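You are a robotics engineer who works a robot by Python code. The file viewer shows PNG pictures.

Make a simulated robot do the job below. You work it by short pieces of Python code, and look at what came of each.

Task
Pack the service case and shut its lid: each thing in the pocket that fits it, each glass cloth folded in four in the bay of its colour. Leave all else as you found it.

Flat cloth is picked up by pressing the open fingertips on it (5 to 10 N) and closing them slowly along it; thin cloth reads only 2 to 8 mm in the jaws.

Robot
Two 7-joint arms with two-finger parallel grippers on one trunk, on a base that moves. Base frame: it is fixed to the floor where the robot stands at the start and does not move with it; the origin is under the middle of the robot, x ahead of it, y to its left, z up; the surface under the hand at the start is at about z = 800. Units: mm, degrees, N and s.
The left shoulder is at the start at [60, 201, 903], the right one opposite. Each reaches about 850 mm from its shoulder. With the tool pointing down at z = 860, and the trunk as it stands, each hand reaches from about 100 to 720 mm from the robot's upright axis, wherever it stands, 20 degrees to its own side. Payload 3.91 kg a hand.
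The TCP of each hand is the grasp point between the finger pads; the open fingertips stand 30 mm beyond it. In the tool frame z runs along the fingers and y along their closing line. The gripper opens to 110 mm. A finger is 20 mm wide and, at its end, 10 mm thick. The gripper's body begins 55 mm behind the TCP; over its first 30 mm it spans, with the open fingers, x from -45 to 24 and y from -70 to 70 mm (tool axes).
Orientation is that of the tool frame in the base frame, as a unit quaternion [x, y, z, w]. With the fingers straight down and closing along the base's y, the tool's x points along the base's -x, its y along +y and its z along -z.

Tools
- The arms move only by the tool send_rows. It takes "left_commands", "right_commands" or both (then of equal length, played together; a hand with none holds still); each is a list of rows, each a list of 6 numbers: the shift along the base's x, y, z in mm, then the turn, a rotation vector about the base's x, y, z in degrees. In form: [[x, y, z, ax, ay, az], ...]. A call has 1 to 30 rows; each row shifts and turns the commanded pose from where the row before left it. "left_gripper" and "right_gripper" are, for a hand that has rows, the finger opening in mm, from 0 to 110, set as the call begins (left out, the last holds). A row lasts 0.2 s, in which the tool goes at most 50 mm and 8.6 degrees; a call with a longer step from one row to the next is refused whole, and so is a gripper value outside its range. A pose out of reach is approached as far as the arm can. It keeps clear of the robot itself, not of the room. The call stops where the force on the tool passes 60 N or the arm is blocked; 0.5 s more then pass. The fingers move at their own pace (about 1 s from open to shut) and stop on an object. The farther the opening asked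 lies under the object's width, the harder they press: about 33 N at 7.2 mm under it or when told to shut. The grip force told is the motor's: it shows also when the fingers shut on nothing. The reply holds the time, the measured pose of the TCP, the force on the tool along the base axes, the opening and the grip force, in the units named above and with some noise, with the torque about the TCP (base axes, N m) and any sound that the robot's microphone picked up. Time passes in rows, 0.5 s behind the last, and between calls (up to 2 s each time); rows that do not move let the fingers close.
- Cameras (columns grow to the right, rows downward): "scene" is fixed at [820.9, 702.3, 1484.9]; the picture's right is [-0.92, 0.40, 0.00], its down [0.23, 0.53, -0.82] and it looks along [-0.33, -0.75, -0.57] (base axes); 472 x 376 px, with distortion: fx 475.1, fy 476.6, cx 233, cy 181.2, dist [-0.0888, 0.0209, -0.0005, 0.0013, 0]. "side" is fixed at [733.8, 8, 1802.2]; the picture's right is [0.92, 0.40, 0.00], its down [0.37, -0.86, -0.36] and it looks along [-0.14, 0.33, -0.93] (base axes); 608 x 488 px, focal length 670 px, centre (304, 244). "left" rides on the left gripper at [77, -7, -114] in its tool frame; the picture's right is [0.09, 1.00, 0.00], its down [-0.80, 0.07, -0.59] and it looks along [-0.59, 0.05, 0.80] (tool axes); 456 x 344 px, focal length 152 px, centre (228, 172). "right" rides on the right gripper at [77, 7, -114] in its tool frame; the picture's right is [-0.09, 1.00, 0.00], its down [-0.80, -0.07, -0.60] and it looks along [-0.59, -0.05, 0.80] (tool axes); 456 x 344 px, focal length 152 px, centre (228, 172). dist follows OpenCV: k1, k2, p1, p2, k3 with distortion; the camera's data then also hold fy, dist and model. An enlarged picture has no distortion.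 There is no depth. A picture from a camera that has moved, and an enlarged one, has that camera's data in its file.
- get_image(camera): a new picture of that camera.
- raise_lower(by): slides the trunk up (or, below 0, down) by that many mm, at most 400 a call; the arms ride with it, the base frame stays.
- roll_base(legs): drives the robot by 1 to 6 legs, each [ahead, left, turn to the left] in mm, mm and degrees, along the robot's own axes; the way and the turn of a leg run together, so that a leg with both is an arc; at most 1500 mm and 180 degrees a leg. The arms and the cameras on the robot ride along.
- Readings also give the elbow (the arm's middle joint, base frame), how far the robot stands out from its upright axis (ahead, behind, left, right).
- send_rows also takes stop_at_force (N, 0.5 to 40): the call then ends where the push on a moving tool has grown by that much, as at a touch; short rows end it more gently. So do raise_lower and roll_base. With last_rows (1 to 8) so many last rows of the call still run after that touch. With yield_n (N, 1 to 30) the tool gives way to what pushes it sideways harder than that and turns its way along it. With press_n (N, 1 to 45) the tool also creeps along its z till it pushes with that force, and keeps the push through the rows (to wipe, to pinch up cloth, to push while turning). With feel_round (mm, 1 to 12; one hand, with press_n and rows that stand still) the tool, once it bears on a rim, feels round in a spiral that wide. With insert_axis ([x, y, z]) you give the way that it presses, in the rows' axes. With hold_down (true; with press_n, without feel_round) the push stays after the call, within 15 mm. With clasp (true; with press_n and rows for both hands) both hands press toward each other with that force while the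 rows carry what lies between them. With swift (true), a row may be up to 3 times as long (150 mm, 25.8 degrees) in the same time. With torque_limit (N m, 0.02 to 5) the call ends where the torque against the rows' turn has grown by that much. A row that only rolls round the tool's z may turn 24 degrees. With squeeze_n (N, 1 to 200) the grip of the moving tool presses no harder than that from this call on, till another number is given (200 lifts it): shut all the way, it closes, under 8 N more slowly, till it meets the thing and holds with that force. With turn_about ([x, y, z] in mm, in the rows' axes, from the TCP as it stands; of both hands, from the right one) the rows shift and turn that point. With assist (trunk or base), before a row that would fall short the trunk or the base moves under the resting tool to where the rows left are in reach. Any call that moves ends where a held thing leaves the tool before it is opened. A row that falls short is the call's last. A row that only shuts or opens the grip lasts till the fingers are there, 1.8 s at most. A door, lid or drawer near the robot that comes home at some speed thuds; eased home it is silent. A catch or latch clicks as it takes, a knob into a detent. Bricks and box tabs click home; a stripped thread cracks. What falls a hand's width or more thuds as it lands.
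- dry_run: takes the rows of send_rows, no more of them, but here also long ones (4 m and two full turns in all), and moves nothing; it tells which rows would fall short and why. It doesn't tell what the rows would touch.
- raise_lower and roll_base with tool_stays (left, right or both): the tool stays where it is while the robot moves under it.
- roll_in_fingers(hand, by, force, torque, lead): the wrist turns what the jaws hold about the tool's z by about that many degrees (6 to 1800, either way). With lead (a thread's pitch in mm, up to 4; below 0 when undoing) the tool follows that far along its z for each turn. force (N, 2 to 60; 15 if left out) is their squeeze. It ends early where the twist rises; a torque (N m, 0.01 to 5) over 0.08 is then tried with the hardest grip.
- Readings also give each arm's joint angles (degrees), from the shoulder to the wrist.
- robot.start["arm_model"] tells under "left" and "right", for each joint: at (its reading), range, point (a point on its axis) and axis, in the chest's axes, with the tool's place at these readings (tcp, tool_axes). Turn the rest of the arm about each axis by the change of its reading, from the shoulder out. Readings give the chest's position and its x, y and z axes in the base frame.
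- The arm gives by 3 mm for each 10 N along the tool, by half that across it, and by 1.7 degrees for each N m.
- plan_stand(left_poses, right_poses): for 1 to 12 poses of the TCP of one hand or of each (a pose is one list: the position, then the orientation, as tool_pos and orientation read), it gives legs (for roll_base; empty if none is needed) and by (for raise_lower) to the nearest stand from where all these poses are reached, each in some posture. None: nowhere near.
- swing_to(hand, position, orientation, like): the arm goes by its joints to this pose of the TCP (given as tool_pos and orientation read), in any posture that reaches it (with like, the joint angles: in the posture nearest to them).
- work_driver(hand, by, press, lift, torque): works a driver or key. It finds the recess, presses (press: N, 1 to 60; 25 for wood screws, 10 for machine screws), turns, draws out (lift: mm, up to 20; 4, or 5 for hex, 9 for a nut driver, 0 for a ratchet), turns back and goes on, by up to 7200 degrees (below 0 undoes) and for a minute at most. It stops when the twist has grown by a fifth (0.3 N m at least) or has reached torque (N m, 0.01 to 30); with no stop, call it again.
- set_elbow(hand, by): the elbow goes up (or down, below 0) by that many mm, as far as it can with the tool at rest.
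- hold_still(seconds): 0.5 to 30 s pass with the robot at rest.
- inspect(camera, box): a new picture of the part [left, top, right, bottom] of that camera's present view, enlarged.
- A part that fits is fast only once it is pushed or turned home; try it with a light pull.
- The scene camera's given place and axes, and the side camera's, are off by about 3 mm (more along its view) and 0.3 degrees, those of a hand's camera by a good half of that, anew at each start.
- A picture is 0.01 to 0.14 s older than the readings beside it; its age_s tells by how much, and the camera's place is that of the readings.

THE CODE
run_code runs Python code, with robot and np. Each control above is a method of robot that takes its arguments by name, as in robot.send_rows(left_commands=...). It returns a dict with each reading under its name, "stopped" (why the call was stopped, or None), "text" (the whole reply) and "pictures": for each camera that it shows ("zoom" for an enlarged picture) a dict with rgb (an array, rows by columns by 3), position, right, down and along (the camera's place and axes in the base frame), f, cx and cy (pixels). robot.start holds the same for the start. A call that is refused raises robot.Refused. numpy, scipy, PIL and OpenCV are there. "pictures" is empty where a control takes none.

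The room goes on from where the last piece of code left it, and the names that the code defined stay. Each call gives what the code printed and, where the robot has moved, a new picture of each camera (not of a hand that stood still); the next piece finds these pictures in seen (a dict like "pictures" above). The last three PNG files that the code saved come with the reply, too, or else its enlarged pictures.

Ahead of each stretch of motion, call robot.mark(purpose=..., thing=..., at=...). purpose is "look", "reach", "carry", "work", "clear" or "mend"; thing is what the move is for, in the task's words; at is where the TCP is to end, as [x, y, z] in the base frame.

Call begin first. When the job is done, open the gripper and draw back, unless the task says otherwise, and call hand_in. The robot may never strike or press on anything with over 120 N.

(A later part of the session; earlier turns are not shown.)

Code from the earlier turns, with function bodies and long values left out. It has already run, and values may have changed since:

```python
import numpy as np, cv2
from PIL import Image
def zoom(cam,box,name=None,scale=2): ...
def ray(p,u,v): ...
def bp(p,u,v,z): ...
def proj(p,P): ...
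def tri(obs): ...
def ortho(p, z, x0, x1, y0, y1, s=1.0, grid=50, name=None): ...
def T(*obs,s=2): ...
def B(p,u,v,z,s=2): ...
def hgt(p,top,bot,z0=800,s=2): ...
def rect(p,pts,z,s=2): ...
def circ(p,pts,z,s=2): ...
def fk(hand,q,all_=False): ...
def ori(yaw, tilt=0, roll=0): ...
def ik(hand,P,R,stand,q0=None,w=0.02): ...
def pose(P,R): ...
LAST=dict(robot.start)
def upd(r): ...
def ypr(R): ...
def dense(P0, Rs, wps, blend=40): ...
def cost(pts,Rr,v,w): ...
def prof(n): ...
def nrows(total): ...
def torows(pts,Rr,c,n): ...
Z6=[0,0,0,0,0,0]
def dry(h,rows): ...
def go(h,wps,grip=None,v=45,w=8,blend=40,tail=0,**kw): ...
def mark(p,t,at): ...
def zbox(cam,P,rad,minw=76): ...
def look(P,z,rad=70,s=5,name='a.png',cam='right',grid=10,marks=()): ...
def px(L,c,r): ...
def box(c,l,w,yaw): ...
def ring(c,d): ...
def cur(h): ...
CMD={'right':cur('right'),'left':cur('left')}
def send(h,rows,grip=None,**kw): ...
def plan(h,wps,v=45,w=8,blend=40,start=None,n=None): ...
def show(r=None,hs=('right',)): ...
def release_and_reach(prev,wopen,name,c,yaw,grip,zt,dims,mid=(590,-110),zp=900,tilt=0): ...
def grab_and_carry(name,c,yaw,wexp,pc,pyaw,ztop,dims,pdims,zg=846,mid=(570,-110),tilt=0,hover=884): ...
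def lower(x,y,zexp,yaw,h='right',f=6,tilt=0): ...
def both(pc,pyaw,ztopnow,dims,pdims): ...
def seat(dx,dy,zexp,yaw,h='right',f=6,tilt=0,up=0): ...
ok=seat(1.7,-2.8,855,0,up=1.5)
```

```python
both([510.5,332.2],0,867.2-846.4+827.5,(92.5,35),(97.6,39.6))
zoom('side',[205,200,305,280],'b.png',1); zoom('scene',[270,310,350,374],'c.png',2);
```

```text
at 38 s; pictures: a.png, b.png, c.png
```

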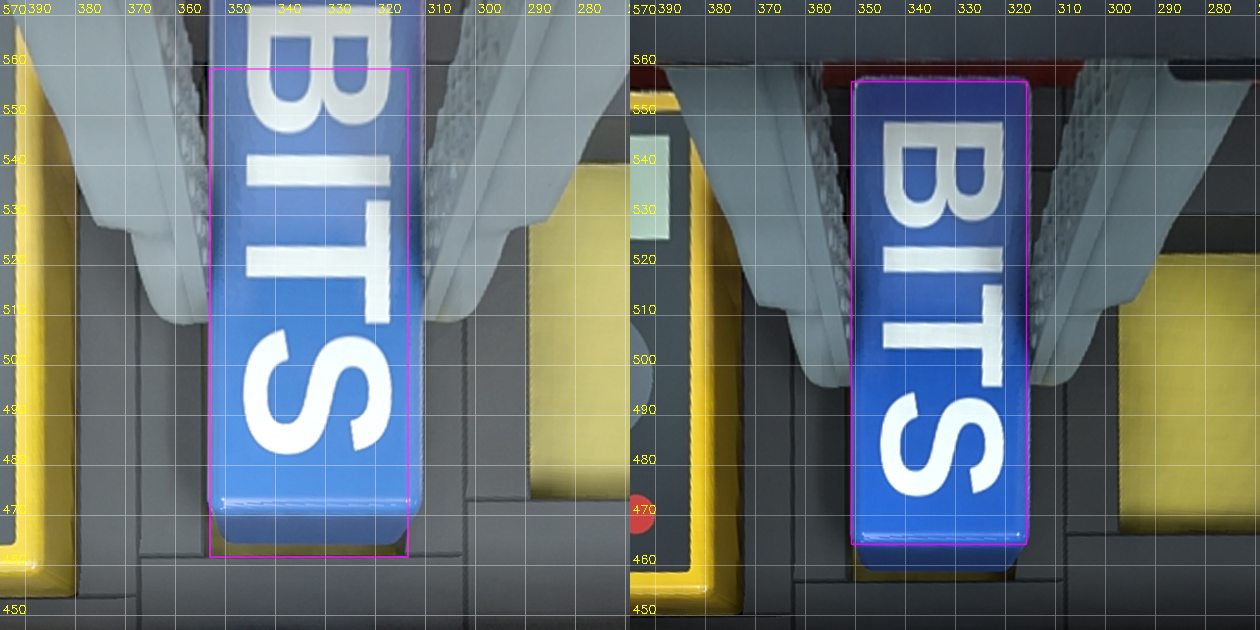

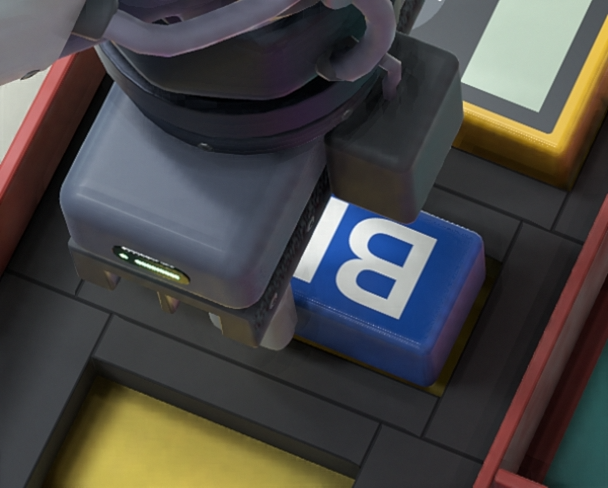

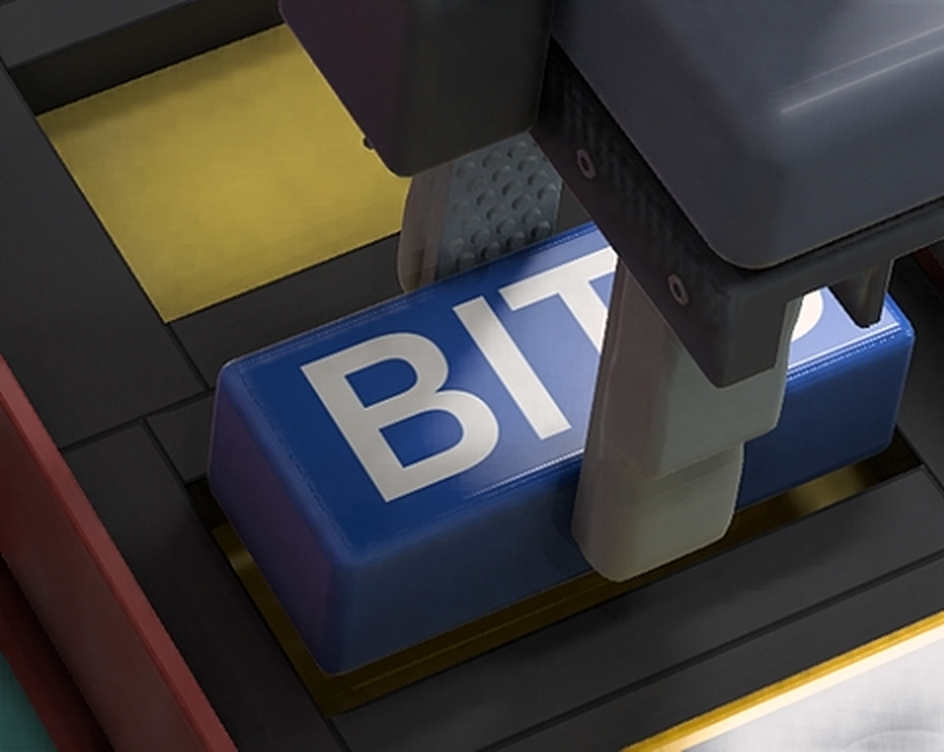

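```python
def seat(dx,dy,zexp,h='right',f=6,dyaw=0,up=0,feel=True):
    if np.hypot(dx,dy)>0.6 or abs(dyaw)>0.3:
        r=send(h,[[dx,dy,up,0,0,dyaw],Z6])
    P=cur(h)[0]; d=P[2]-(zexp-4); n=int(np.ceil(d/4))
    r=send(h,[[0,0,-d/n,0,0,0]]*n,stop_at_force=f); show(r,(h,))
    if feel and cur(h)[0][2]-zexp>6:
        r=send(h,[Z6]*4,press_n=8,feel_round=4); show(r,(h,))
    return abs(cur(h)[0][2]-zexp)<3
ok=seat(0,1.7,854.5,up=1,dyaw=-0.3); print(ok)
if ok: L=release_and_reach('bits box',45,'fuses box',[761,-401],-32,66,829,(70,44.5))
```

```text
right [510.  332.7 853. ] err [ 1.1 -0.5  3. ] ypr [-0.  -0.   0.1] F [-0.2, -0.8, 4.8] w 35.4 gf 32.9 q [-50  74 -30  64  16  58  63]
True
right [ 761.2 -402.4  898.9] err [ 0.2 -1.4 -1.1] ypr [-32.2  -0.1  -0. ] F [0.0, -0.5, 0.6] w 66.2 gf 0.1 q [ 25  34 -50  85  22  54  -9]
at 47 s; pictures: scene, right, side, a.png
```

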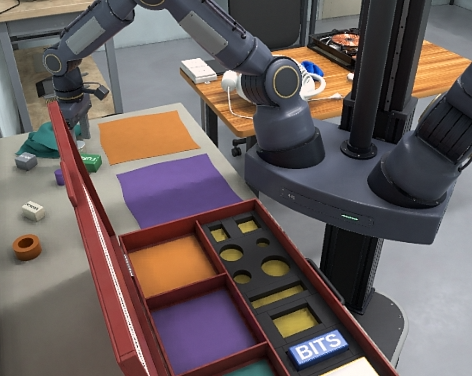

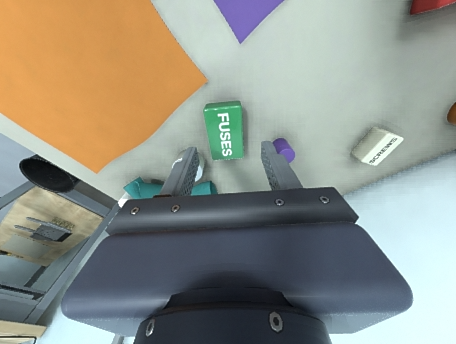

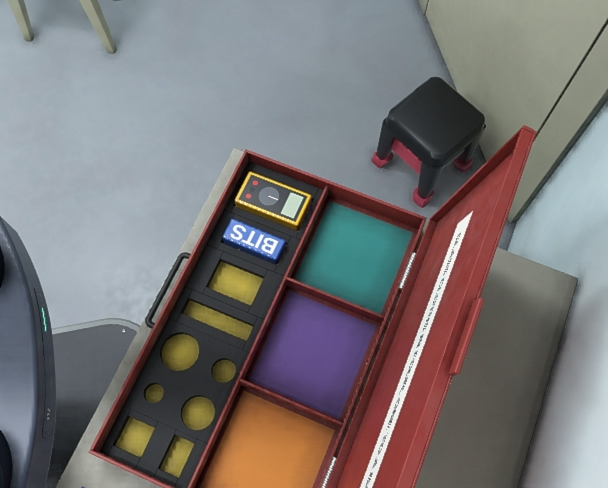

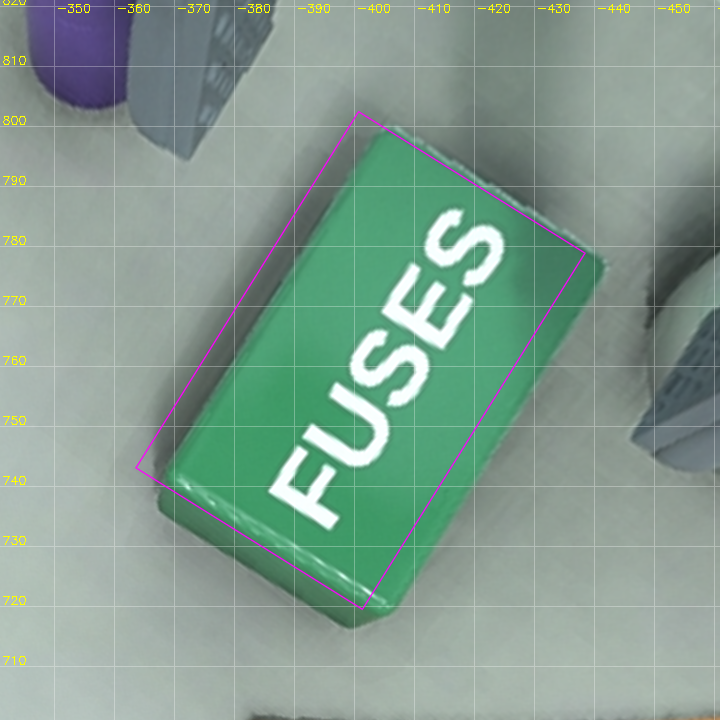

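```python
ZG={}
def grab_and_carry(name,c,yaw,wexp,pc,pyaw,ztop,dims,pdims,zg=846.5,mid=(570,-110),tilt=0,zc=937):
    a=np.radians(yaw); c=np.array(c,float)-1.1*np.array([-np.sin(a),np.cos(a)])
    go('right',[([c[0],c[1],zg],ori(yaw,tilt))],v=25)
    r=send('right',[Z6],0); show(r)
    if abs(r['right_gripper_width']-wexp)>4: print('unexpected width'); return
    zg=(cur('right')[0][2]+zg)/2; ZG['z']=zg+8
    mark('carry',name,[pc[0],pc[1],zg+8])
    wps=[([c[0]-3,c[1]+3,zc-2],ori(yaw,tilt),50)]
    if mid is not None: wps.append(([mid[0],mid[1],zc+5],ori(0.4*yaw+0.6*pyaw,tilt),120))
    wps+=[([pc[0],pc[1],zc],ori(pyaw,tilt),30),([pc[0],pc[1],zg+33],ori(pyaw,tilt))]
    rows=plan('right',wps)+[[0,0,-3,0,0,0],[0,0,-2,0,0,0],Z6]
    d=robot.dry_run(right_commands=rows[:30])
    if 'every row' not in d['text']: print(d['text']); return None
    r=send('right',rows); show(r)
    both(pc,pyaw,cur('right')[0][2]-zg+ztop,dims,pdims)
    print('floor touch expected at',zg+8)
grab_and_carry('fuses box',[759.3,-405.1],-32.2,44.5,[510.3,262.7],0,829,(70,44.5),(75.3,49.4))
```

```text
right [ 758.7 -408.6  847. ] err [-0.1 -2.5  0.5] ypr [-32.1  -0.2  -0.1] F [0.3, -0.4, 0.2] w 66.2 gf 0.0 q [ 31  39 -46  86  26  48 -13]
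right [ 758.3 -407.9  847.2] err [-0.4 -1.9  0.7] ypr [-32.2  -0.2  -0.3] F [-0.6, -0.2, -0.3] w 44.9 gf 33.0 q [ 31  39 -46  85  25  48 -12]
right [511.2 261.2 875.1] err [ 0.9 -1.5  0.3] ypr [-0.3  0.   0. ] F [-0.3, -0.1, 0.0] w 44.9 gf 33.3 q [-52  62 -29  84  12  50  60]
floor touch expected at 854.85
at 55 s; pictures: scene, right, side, a.png
```

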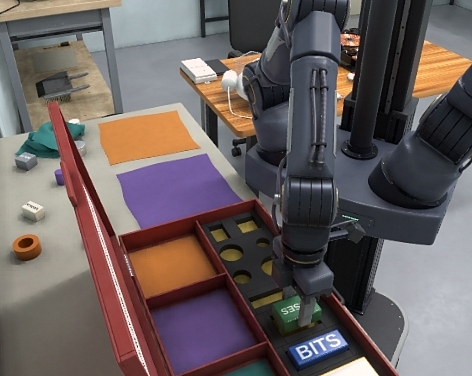

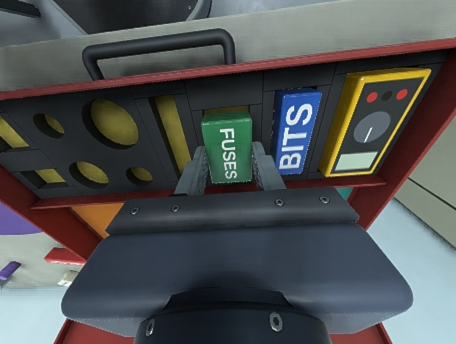

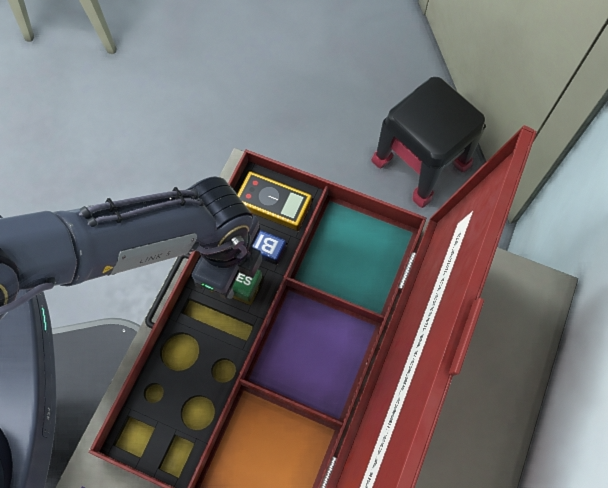

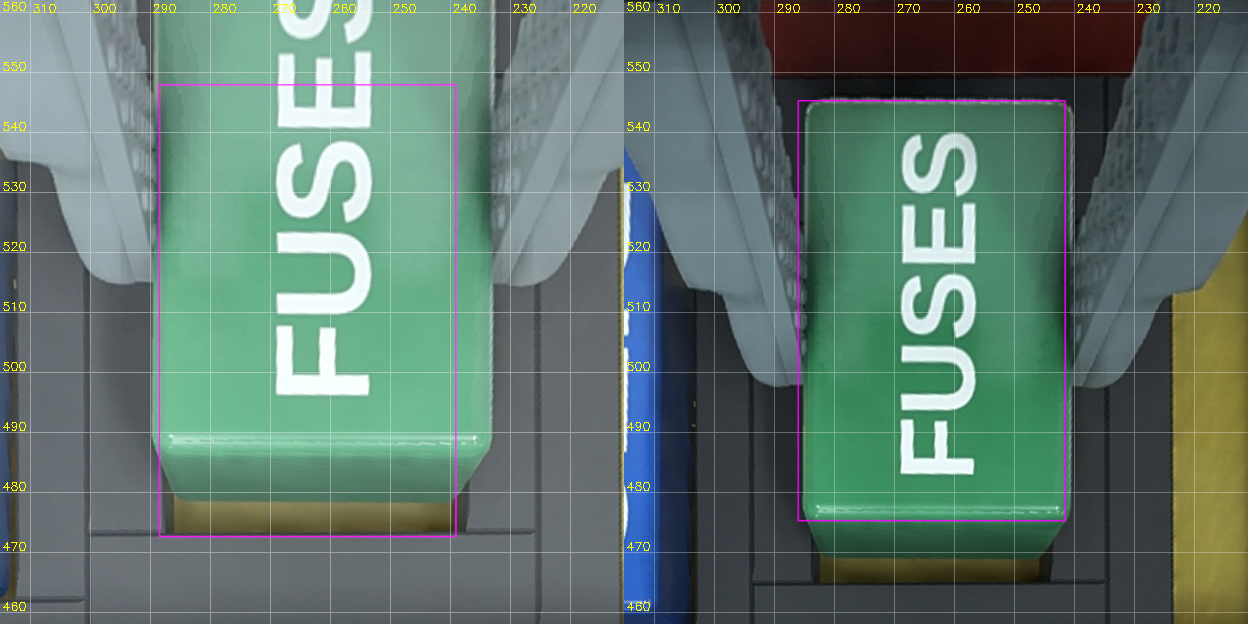

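```python
def toff(yaw,tilt): a=np.radians(yaw); return -23*np.sin(np.radians(tilt))*np.array([np.cos(a),np.sin(a)])
def release_and_reach(prev,wopen,name,c,yaw,grip,zt,dims,mid=(590,-110),zp=895,tilt=0,zc=937):
    P,R=CMD['right']; t=np.array(c,float)+toff(yaw,tilt)
    mark('clear',prev,[P[0],P[1],P[2]+60]); send('right',[Z6],wopen)
    mark('reach',name,[t[0],t[1],846])
    wps=[([P[0]+2,P[1]-2,zc-5],R,45)]
    if mid is not None: wps.append(([mid[0],mid[1],zc+5],ori(0.6*yaw+0.4*ypr(R)[0],tilt),120))
    wps+=[([t[0],t[1],zc],ori(yaw,tilt),40),([t[0],t[1],zp],ori(yaw,tilt))]
    rows=plan('right',wps)
    d=robot.dry_run(right_commands=rows[:30])
    if 'every row' not in d['text']: print(d['text']); return None
    if abs(grip-wopen)>6:
        send('right',rows[:4]); r=send('right',rows[4:],grip)
    else: r=send('right',rows)
    show(r); print('elbow',r['right_elbow'])
    return look(c,zt,rad=dims[2] if len(dims)>2 else 60,s=6,marks=[box(c,dims[0],dims[1],yaw) if dims[1] else ring(c,dims[0])])
ok=seat(0,0,ZG['z']); print(ok)
if ok: L=release_and_reach('fuses box',55,'mains tester',[785,-136],72,50,827,(104,21),mid=(600,-190),tilt=12)
```

```text
right [511.5 260.8 856.4] err [0. 0. 0.] ypr [-0.3  0.  -0. ] F [-0.2, -0.1, -1.0] w 44.9 gf 33.2 q [-51  64 -29  84  12  48  60]
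["stopped in row 7 (right hand): the force on the tool changed by as much as was asked; the commanded pose now lies on the row's line, as far along as the tool got"]
True
right [ 782.3 -137.7  894.4] err [-1.2  2.8 -0.6] ypr [72.2 12.  -0.2] F [0.6, -0.2, 0.7] w 54.9 gf 0.1 q [  6  32 -33  96  17  42 -83]
elbow [546.1, -183.2, 1317.2]
at 62 s; pictures: scene, right, side, a.png
```

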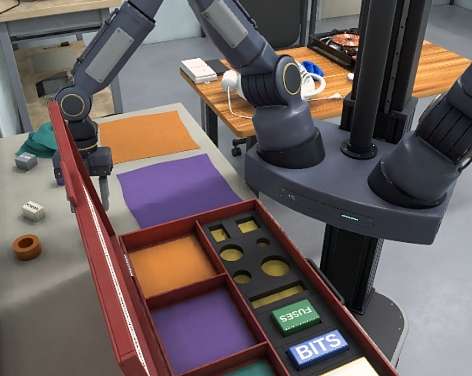

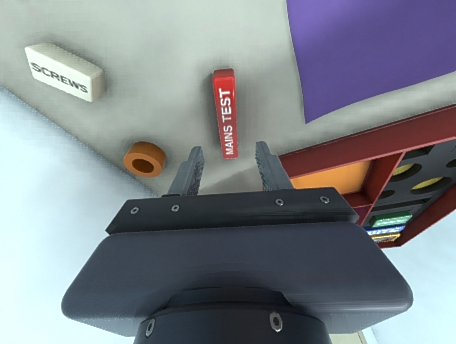

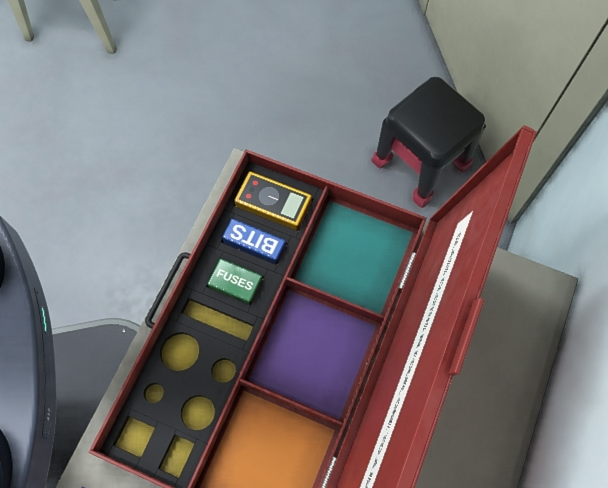

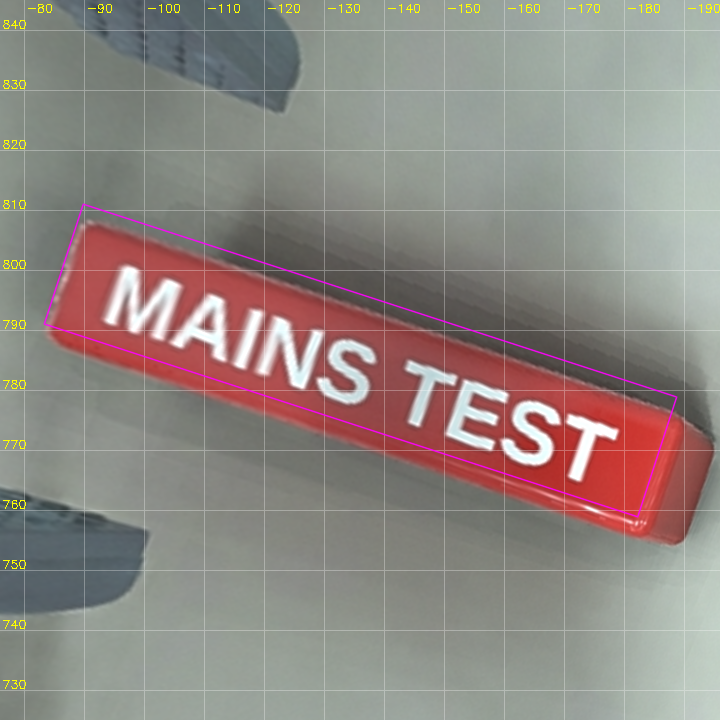

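```python
def grab_and_carry(name,c,yaw,wexp,pc,pyaw,ztop,dims,pdims,zg=846.5,mid=(570,-110),tilt=0,zc=937):
    a=np.radians(yaw); c=np.array(c,float)-1.1*np.array([-np.sin(a),np.cos(a)])+toff(yaw,tilt)
    t=np.array(pc,float)+toff(pyaw,tilt)
    go('right',[([c[0],c[1],zg],ori(yaw,tilt))],v=25)
    r=send('right',[Z6],0); show(r)
    if abs(r['right_gripper_width']-wexp)>4: print('unexpected width'); return
    zg=(cur('right')[0][2]+zg)/2; ZG['z']=zg+8
    mark('carry',name,[t[0],t[1],zg+8])
    wps=[([c[0]-2,c[1],zc-2],ori(yaw,tilt),50)]
    if mid is not None: wps.append(([mid[0],mid[1],zc+5],ori(0.5*yaw+0.5*pyaw,tilt),120))
    wps+=[([t[0],t[1],zc],ori(pyaw,tilt),30),([t[0],t[1],zg+33],ori(pyaw,tilt))]
    rows=plan('right',wps)+[[0,0,-3,0,0,0],[0,0,-2,0,0,0],Z6]
    d=robot.dry_run(right_commands=rows[:30])
    if 'every row' not in d['text']: print(d['text']); return None
    r=send('right',rows); show(r)
    both(pc,pyaw,cur('right')[0][2]-zg+ztop,dims,pdims)
    print('floor touch expected at',zg+8)
grab_and_carry('mains tester',[782.1,-136.8],72,21.5,[510.6,198.6],0,827,(104,21.5),(109,26.2),mid=(580,-170),tilt=12)
```

```text
right [ 780.5 -138.8  844.9] err [-1.1  2.9 -1.6] ypr [72.2 11.9 -0.2] F [-0.4, -0.2, 0.2] w 54.9 gf 0.1 q [ 11  37 -29  97  20  36 -87]
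right [ 780.5 -138.6  845.6] err [-1.2  3.  -0.9] ypr [72.2 12.  -0.2] F [0.7, 0.8, 1.7] w 20.9 gf 33.3 q [ 11  37 -29  96  20  36 -87]
right [505.9 199.  874.7] err [0.1 0.4 0.7] ypr [ 0.2 11.9 -0.5] F [-0.4, 0.5, 0.4] w 20.9 gf 32.7 q [-58  56 -29 102  -6  36  76]
floor touch expected at 854.03
at 69 s; pictures: scene, right, side, a.png
```

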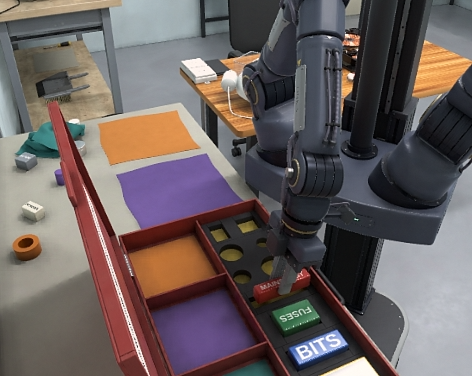

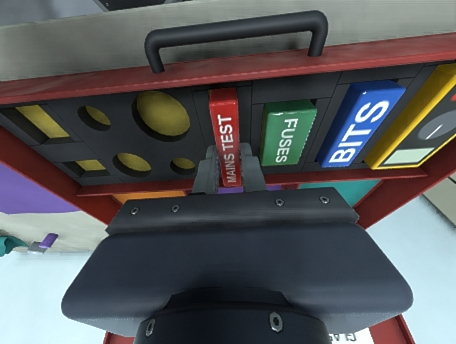

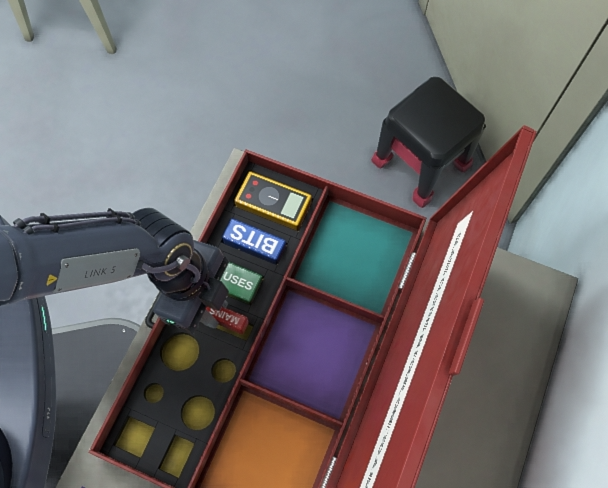

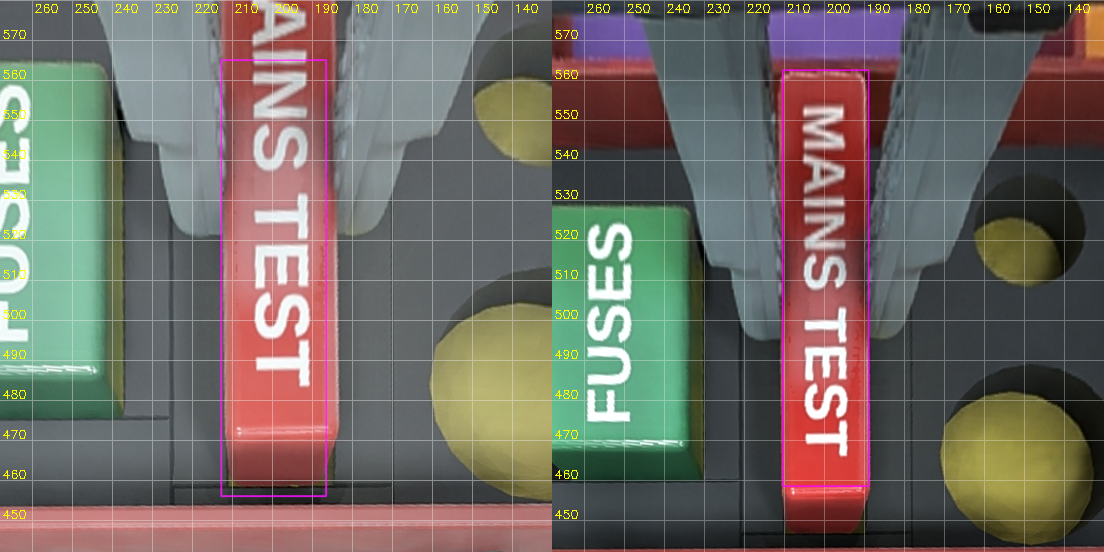

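```python
ok=seat(3.6,-1.5,ZG['z']); print(ok)
if ok:
    CMD['right']=cur('right')
    print(ik('right',[926,-130,846],ori(60,12),(170,-58,34.6,150),LAST['right_joint angles']))
    print(ik('right',[926,-130,940],ori(60,12),(170,-58,34.6,150),LAST['right_joint angles']))
```

```text
right [509.9 198.4 854.3] err [0. 0. 0.] ypr [ 0.2 12.  -0.5] F [-1.1, 0.3, -0.9] w 20.9 gf 32.9 q [-56  58 -29 102  -6  33  76]
["stopped in row 7 (right hand): the force on the tool changed by as much as was asked; the commanded pose now lies on the row's line, as far along as the tool got"]
True
(array([ 29.,  53.,  -3.,  57.,  -5.,  54., -56.]), np.float64(0.0), np.float64(0.0), array([ 637., -217., 1198.]))
(array([ 24.,  46.,  -9.,  54.,  -1.,  64., -56.]), np.float64(0.0), np.float64(0.0), array([ 612., -207., 1242.]))
at 72 s; pictures: scene, right, side
```

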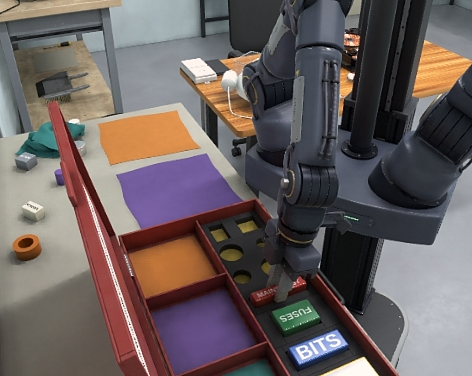

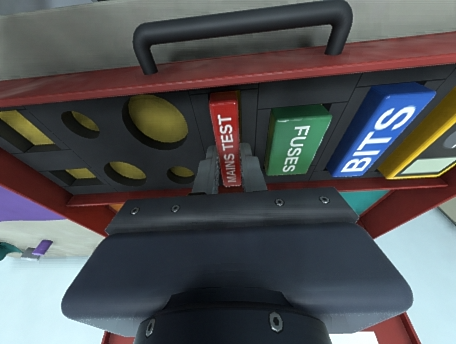

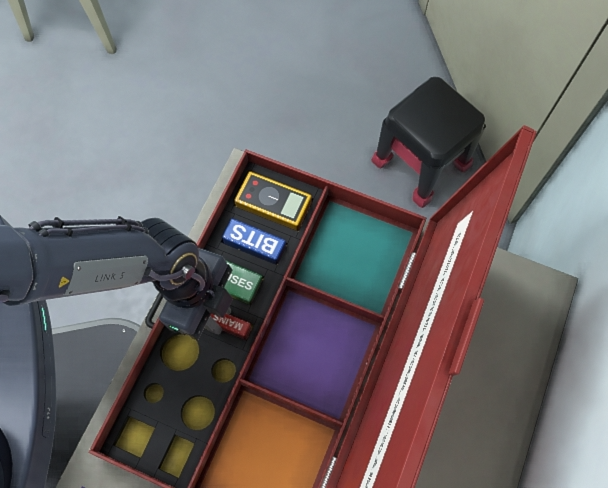

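```python
L=release_and_reach('mains tester',31,'tape roll',[927,-127],60,76,827,(54,0,45),mid=(640,-205),tilt=12)
```

```text
right [ 922.7 -133.2  896.4] err [-1.9 -2.1  1.4] ypr [60.  12.   0.5] F [-0.2, 0.0, 0.3] w 75.9 gf 0.1 q [ 18  50 -26  57  15  59 -66]
elbow [618.6, -175.0, 1234.3]
at 78 s; pictures: scene, right, side, a.png
```

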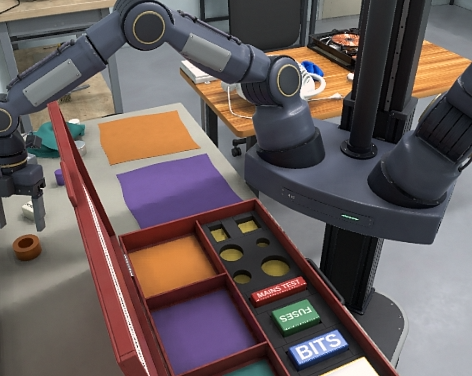

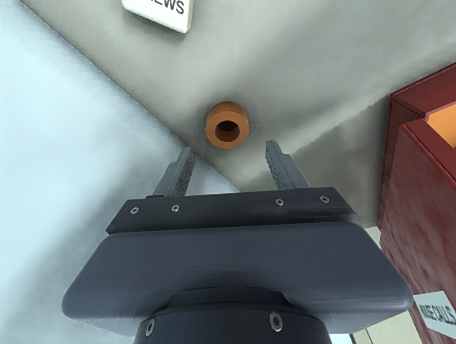

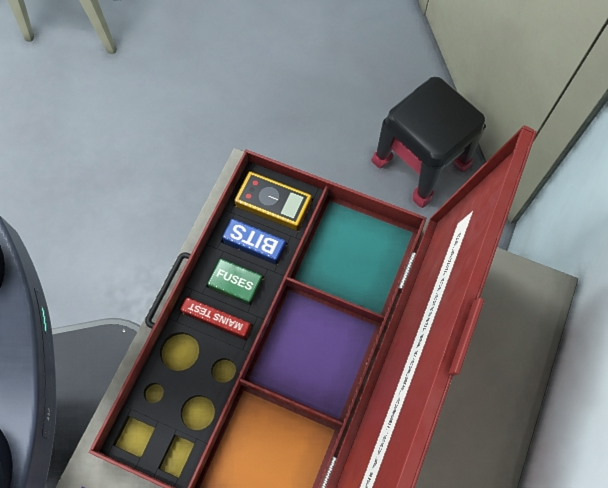

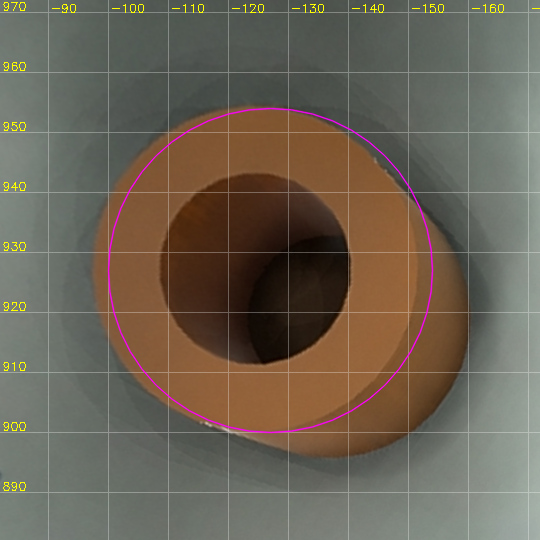

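```python
grab_and_carry('tape roll',[927.3,-124.4],60,54,[482.2,132.2],0,827,(54,0),(57.8,0),mid=(600,-200),tilt=12)
```

```text
right [ 923.5 -128.9  845.8] err [-2.3  0.2 -0.7] ypr [60.  12.   0.6] F [0.0, -0.1, -0.4] w 75.9 gf 0.0 q [ 20  55 -24  57  16  54 -66]
right [ 923.6 -129.   845.3] err [-2.2  0.1 -1.2] ypr [60.  11.8  0.7] F [-0.1, 0.1, -0.7] w 52.0 gf 32.8 q [ 20  54 -24  57  16  55 -66]
right [476.7 131.5 873.4] err [-0.7 -0.7 -0.5] ypr [-0.1 12.   0.4] F [0.4, 0.2, -0.7] w 52.0 gf 32.9 q [-54  46 -20 118 -26  29  96]
floor touch expected at 853.905
at 86 s; pictures: scene, right, side, a.png
```

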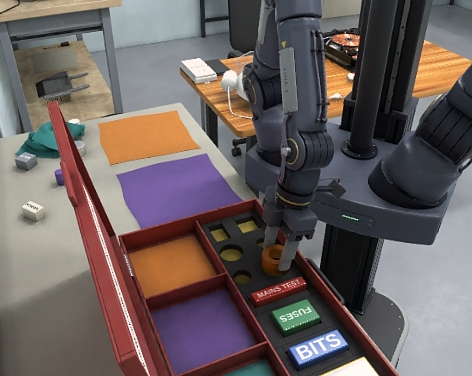

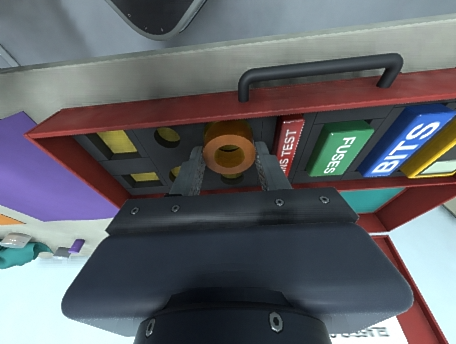

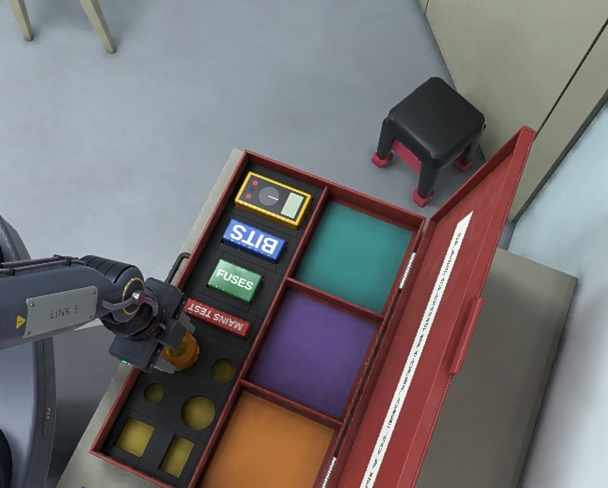

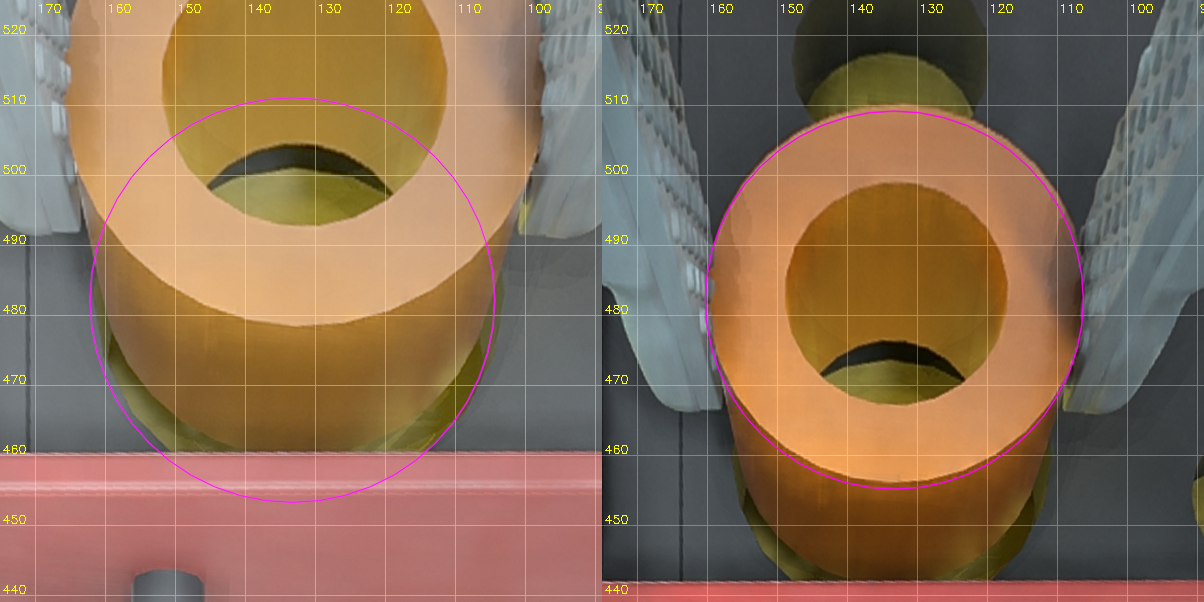

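```python
def plane_view(p,O,U,V,ur,vr,s,name=None,grid=10):
    us=np.arange(ur[0],ur[1],1/s); vs=np.arange(vr[0],vr[1],1/s); A,Bv=np.meshgrid(us,vs)
    uv=proj(p,np.array(O)+A[...,None]*np.array(U)+Bv[...,None]*np.array(V)).astype(np.float32)
    im=np.ascontiguousarray(cv2.remap(p['rgb'],uv[...,0],uv[...,1],cv2.INTER_CUBIC)); ov=im.copy()
    for u in range(int(np.ceil(ur[0]/grid)*grid),int(ur[1]),grid):
        c=int((u-ur[0])*s); cv2.line(ov,(c,0),(c,im.shape[0]),(255,255,255),1); cv2.putText(im,str(u),(c+2,12),0,0.4,(255,255,0),1); cv2.putText(ov,str(u),(c+2,12),0,0.4,(255,255,0),1)
    for v in range(int(np.ceil(vr[0]/grid)*grid),int(vr[1]),grid):
        c=int((v-vr[0])*s); cv2.line(ov,(0,c),(im.shape[1],c),(255,255,255),1); cv2.putText(im,str(v),(2,c-2),0,0.4,(255,255,0),1); cv2.putText(ov,str(v),(2,c-2),0,0.4,(255,255,0),1)
    im=cv2.addWeighted(ov,0.3,im,0.7,0)
    if name: Image.fromarray(im).save(name)
    return im
ok=seat(-0.5,-0.5,ZG['z']); print(ok)
if ok:
    L=release_and_reach('tape roll',62,'purple cylinder',[829,-356],0,50,834,(25,0,40),mid=(600,-130))
    P,R=cur('right'); p=robot.inspect(camera='right',box=[160,130,300,215])['pictures']['zoom']
    plane_view(p,P+R.apply([10,0,0]),R.apply([0,1,0]),R.apply([0,0,1]),(-65,65),(-60,40),5,'b.png')
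```

```text
right [476.4 130.9 854.2] err [0. 0. 0.] ypr [ 0.  12.   0.3] F [0.1, -0.4, -0.2] w 52.0 gf 32.4 q [-54  49 -21 118 -27  26  96]
["stopped in row 6 (right hand): the force on the tool changed by as much as was asked; the commanded pose now lies on the row's line, as far along as the tool got"]
True
right [ 826.9 -356.6  895. ] err [-2.1 -0.6  0. ] ypr [-0.2  0.   0.1] F [0.8, 0.0, 0.1] w 50.1 gf 0.0 q [ 32  37 -30  73   7  57 -23]
elbow [583.2, -253.4, 1269.4]
at 94 s; pictures: scene, right, side, a.png, b.png
```

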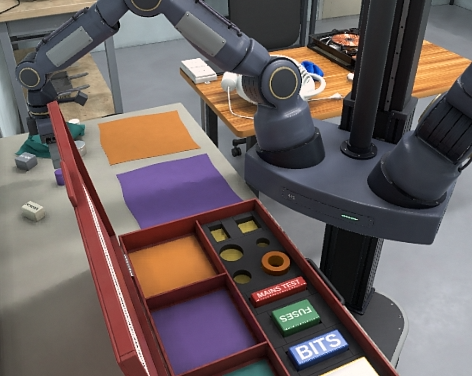

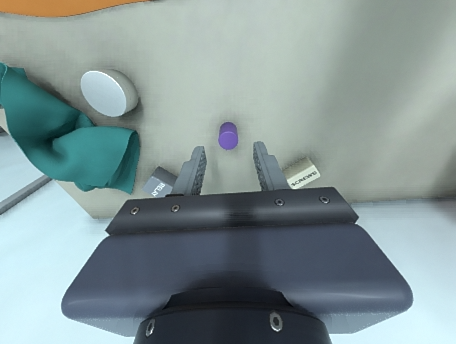

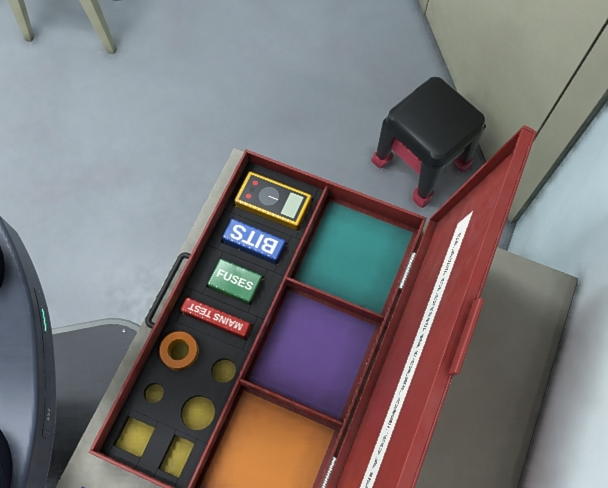

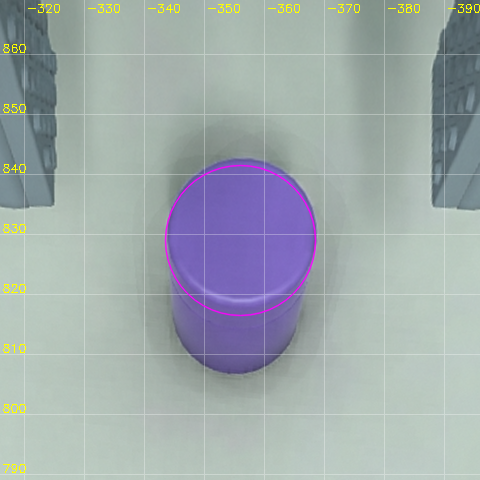

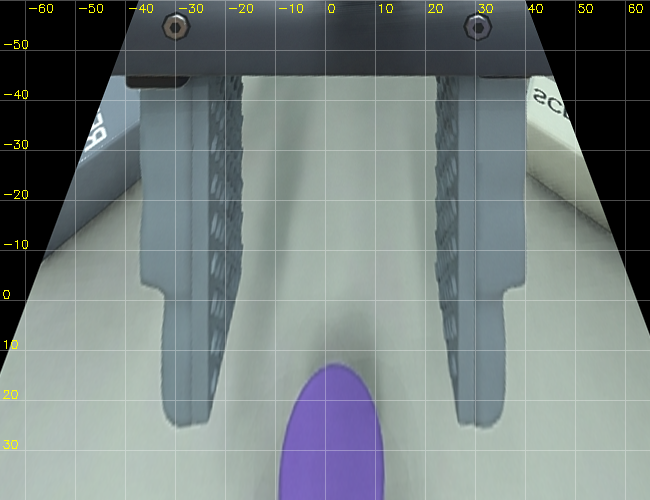

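```python
grab_and_carry('purple cylinder',[830.2,-356.2],0,24.8,[475.6,63.4],0,834,(24.8,0),(28.9,0),zg=848.5,mid=(600,-140))
```

```text
right [ 829.4 -358.5  849. ] err [-0.7 -1.2  0.5] ypr [-0.1  0.1  0.2] F [0.3, -0.4, -0.3] w 50.1 gf 0.1 q [ 35  42 -28  73   9  52 -24]
right [ 830.6 -357.9  847.7] err [ 0.4 -0.6 -0.8] ypr [-0.1 -0.1  0.1] F [-0.9, -0.2, -1.0] w 23.4 gf 33.0 q [ 35  42 -28  73   9  53 -24]
right [476.1  63.6 876.2] err [0.5 0.2 0.1] ypr [-0.1 -0.1  0.1] F [0.0, 0.3, -0.6] w 23.4 gf 32.5 q [-41  36 -17 127 -17  28  76]
floor touch expected at 856.095
at 102 s; pictures: scene, right, side, a.png
```

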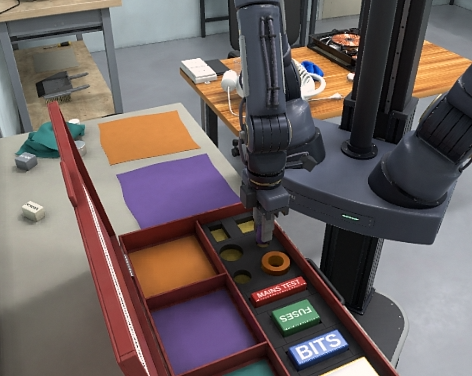

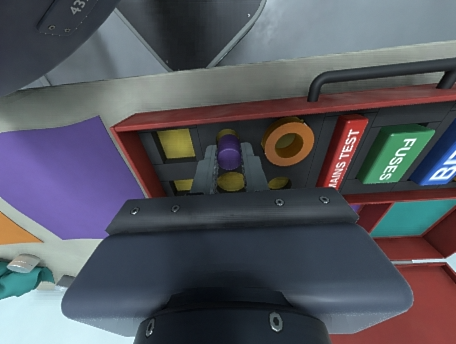

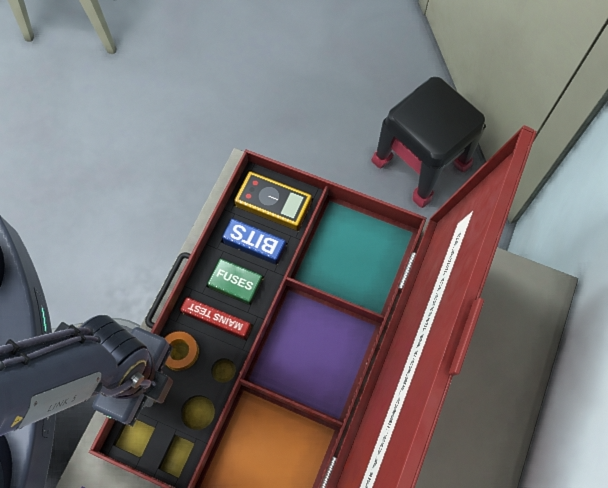

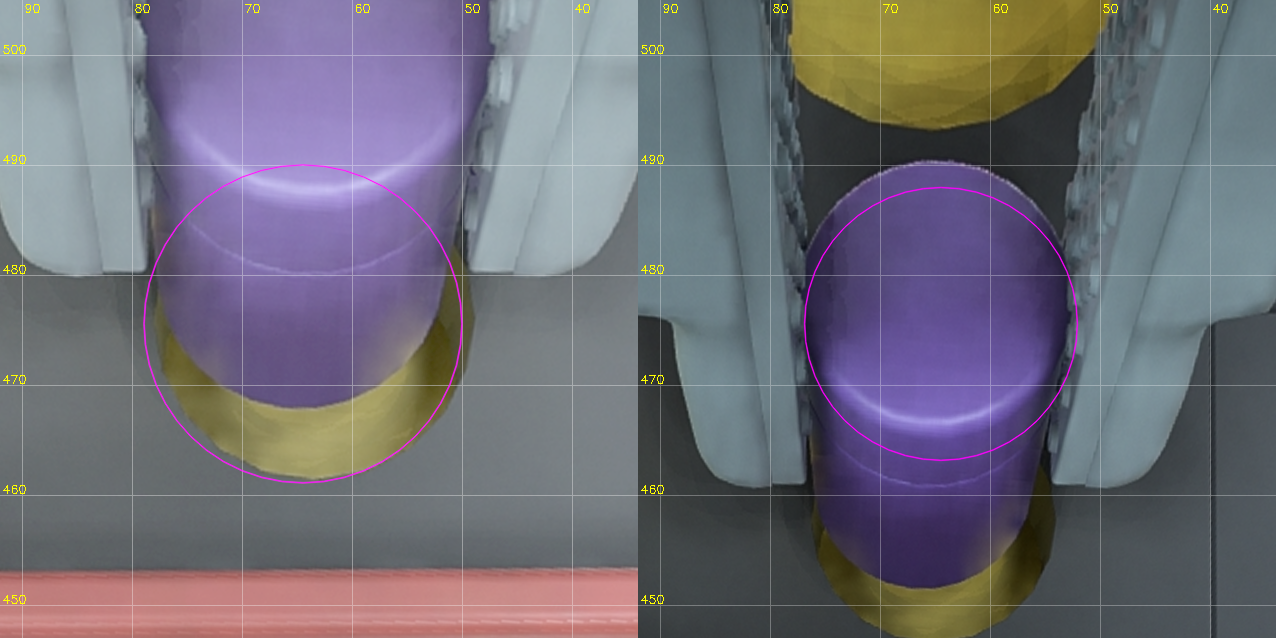

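```python
ok=seat(-1.3,-1.5,ZG['z']); print(ok)
if ok: L=release_and_reach('purple cylinder',35,'relay',[903,-476],-47,58,828,(38,38,50),mid=(600,-130))
```

```text
right [474.4  60.1 856.5] err [0. 0. 0.] ypr [-0.  -0.1  0. ] F [-0.7, 0.3, 2.7] w 23.4 gf 33.1 q [-40  39 -18 128 -17  24  76]
["stopped in row 7 (right hand): the force on the tool changed by as much as was asked; the commanded pose now lies on the row's line, as far along as the tool got"]
True
right [ 902.5 -474.5  896.2] err [-0.5  1.5  1.1] ypr [-46.8   0.3   0.2] F [-0.6, 0.1, -0.2] w 57.4 gf 0.1 q [ 52  59 -32  23  19  83  16]
elbow [634.6, -318.5, 1143.1]
at 110 s; pictures: scene, right, side, a.png
```

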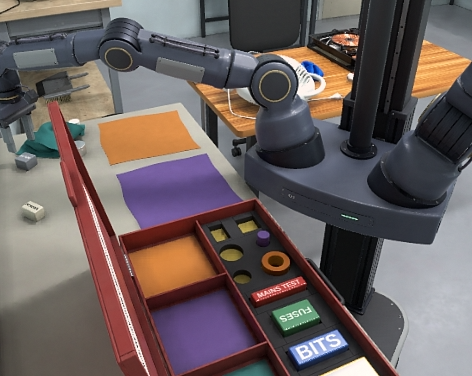

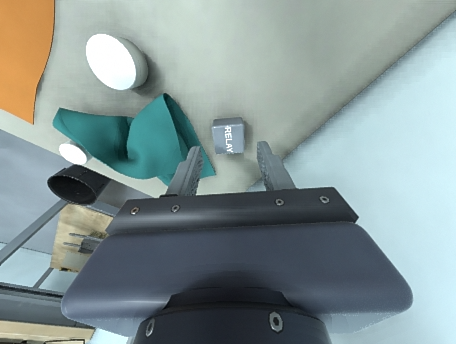

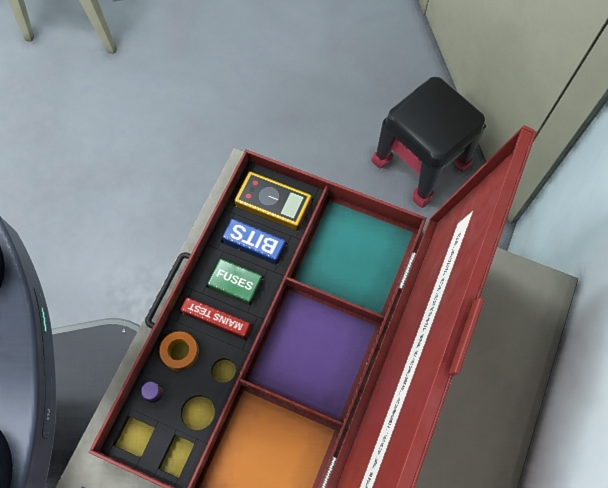

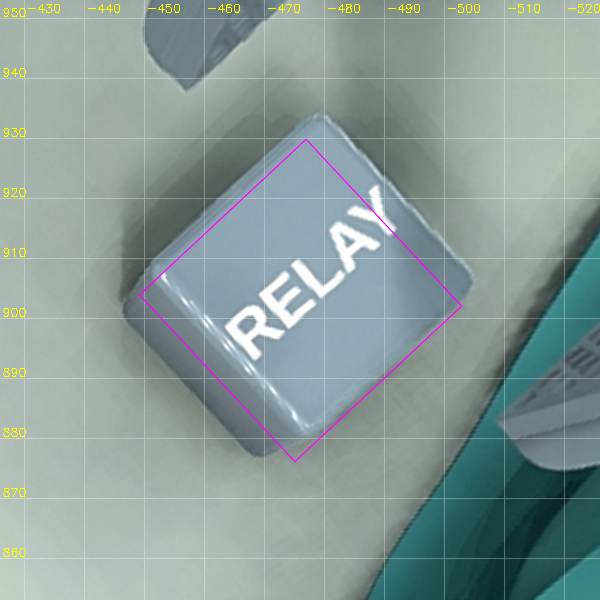

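```python
grab_and_carry('relay',[907,-478.2],-47,39,[477.9,-1.3],0,829,(39,39),(43.2,44.3),zg=847,mid=(620,-200))
```

```text
right [ 905.2 -475.6  848. ] err [-1.   3.4  1.1] ypr [-47.   -0.1   0.1] F [-0.6, -0.5, 0.7] w 57.4 gf 0.0 q [ 54  64 -31  22  20  80  17]
right [ 905.4 -476.1  846.9] err [-0.8  2.8 -0.1] ypr [-47.1   0.1   0.2] F [0.2, 1.0, -0.5] w 38.7 gf 32.7 q [ 54  63 -31  22  20  79  16]
right [476.5   0.9 874.7] err [-1.4  2.2 -0.2] ypr [-0.3  0.1 -0.1] F [-0.5, -0.3, -0.3] w 38.7 gf 33.2 q [-35  29 -17 137 -27  24  79]
floor touch expected at 854.9549999999999
at 118 s; pictures: scene, right, side, a.png
```

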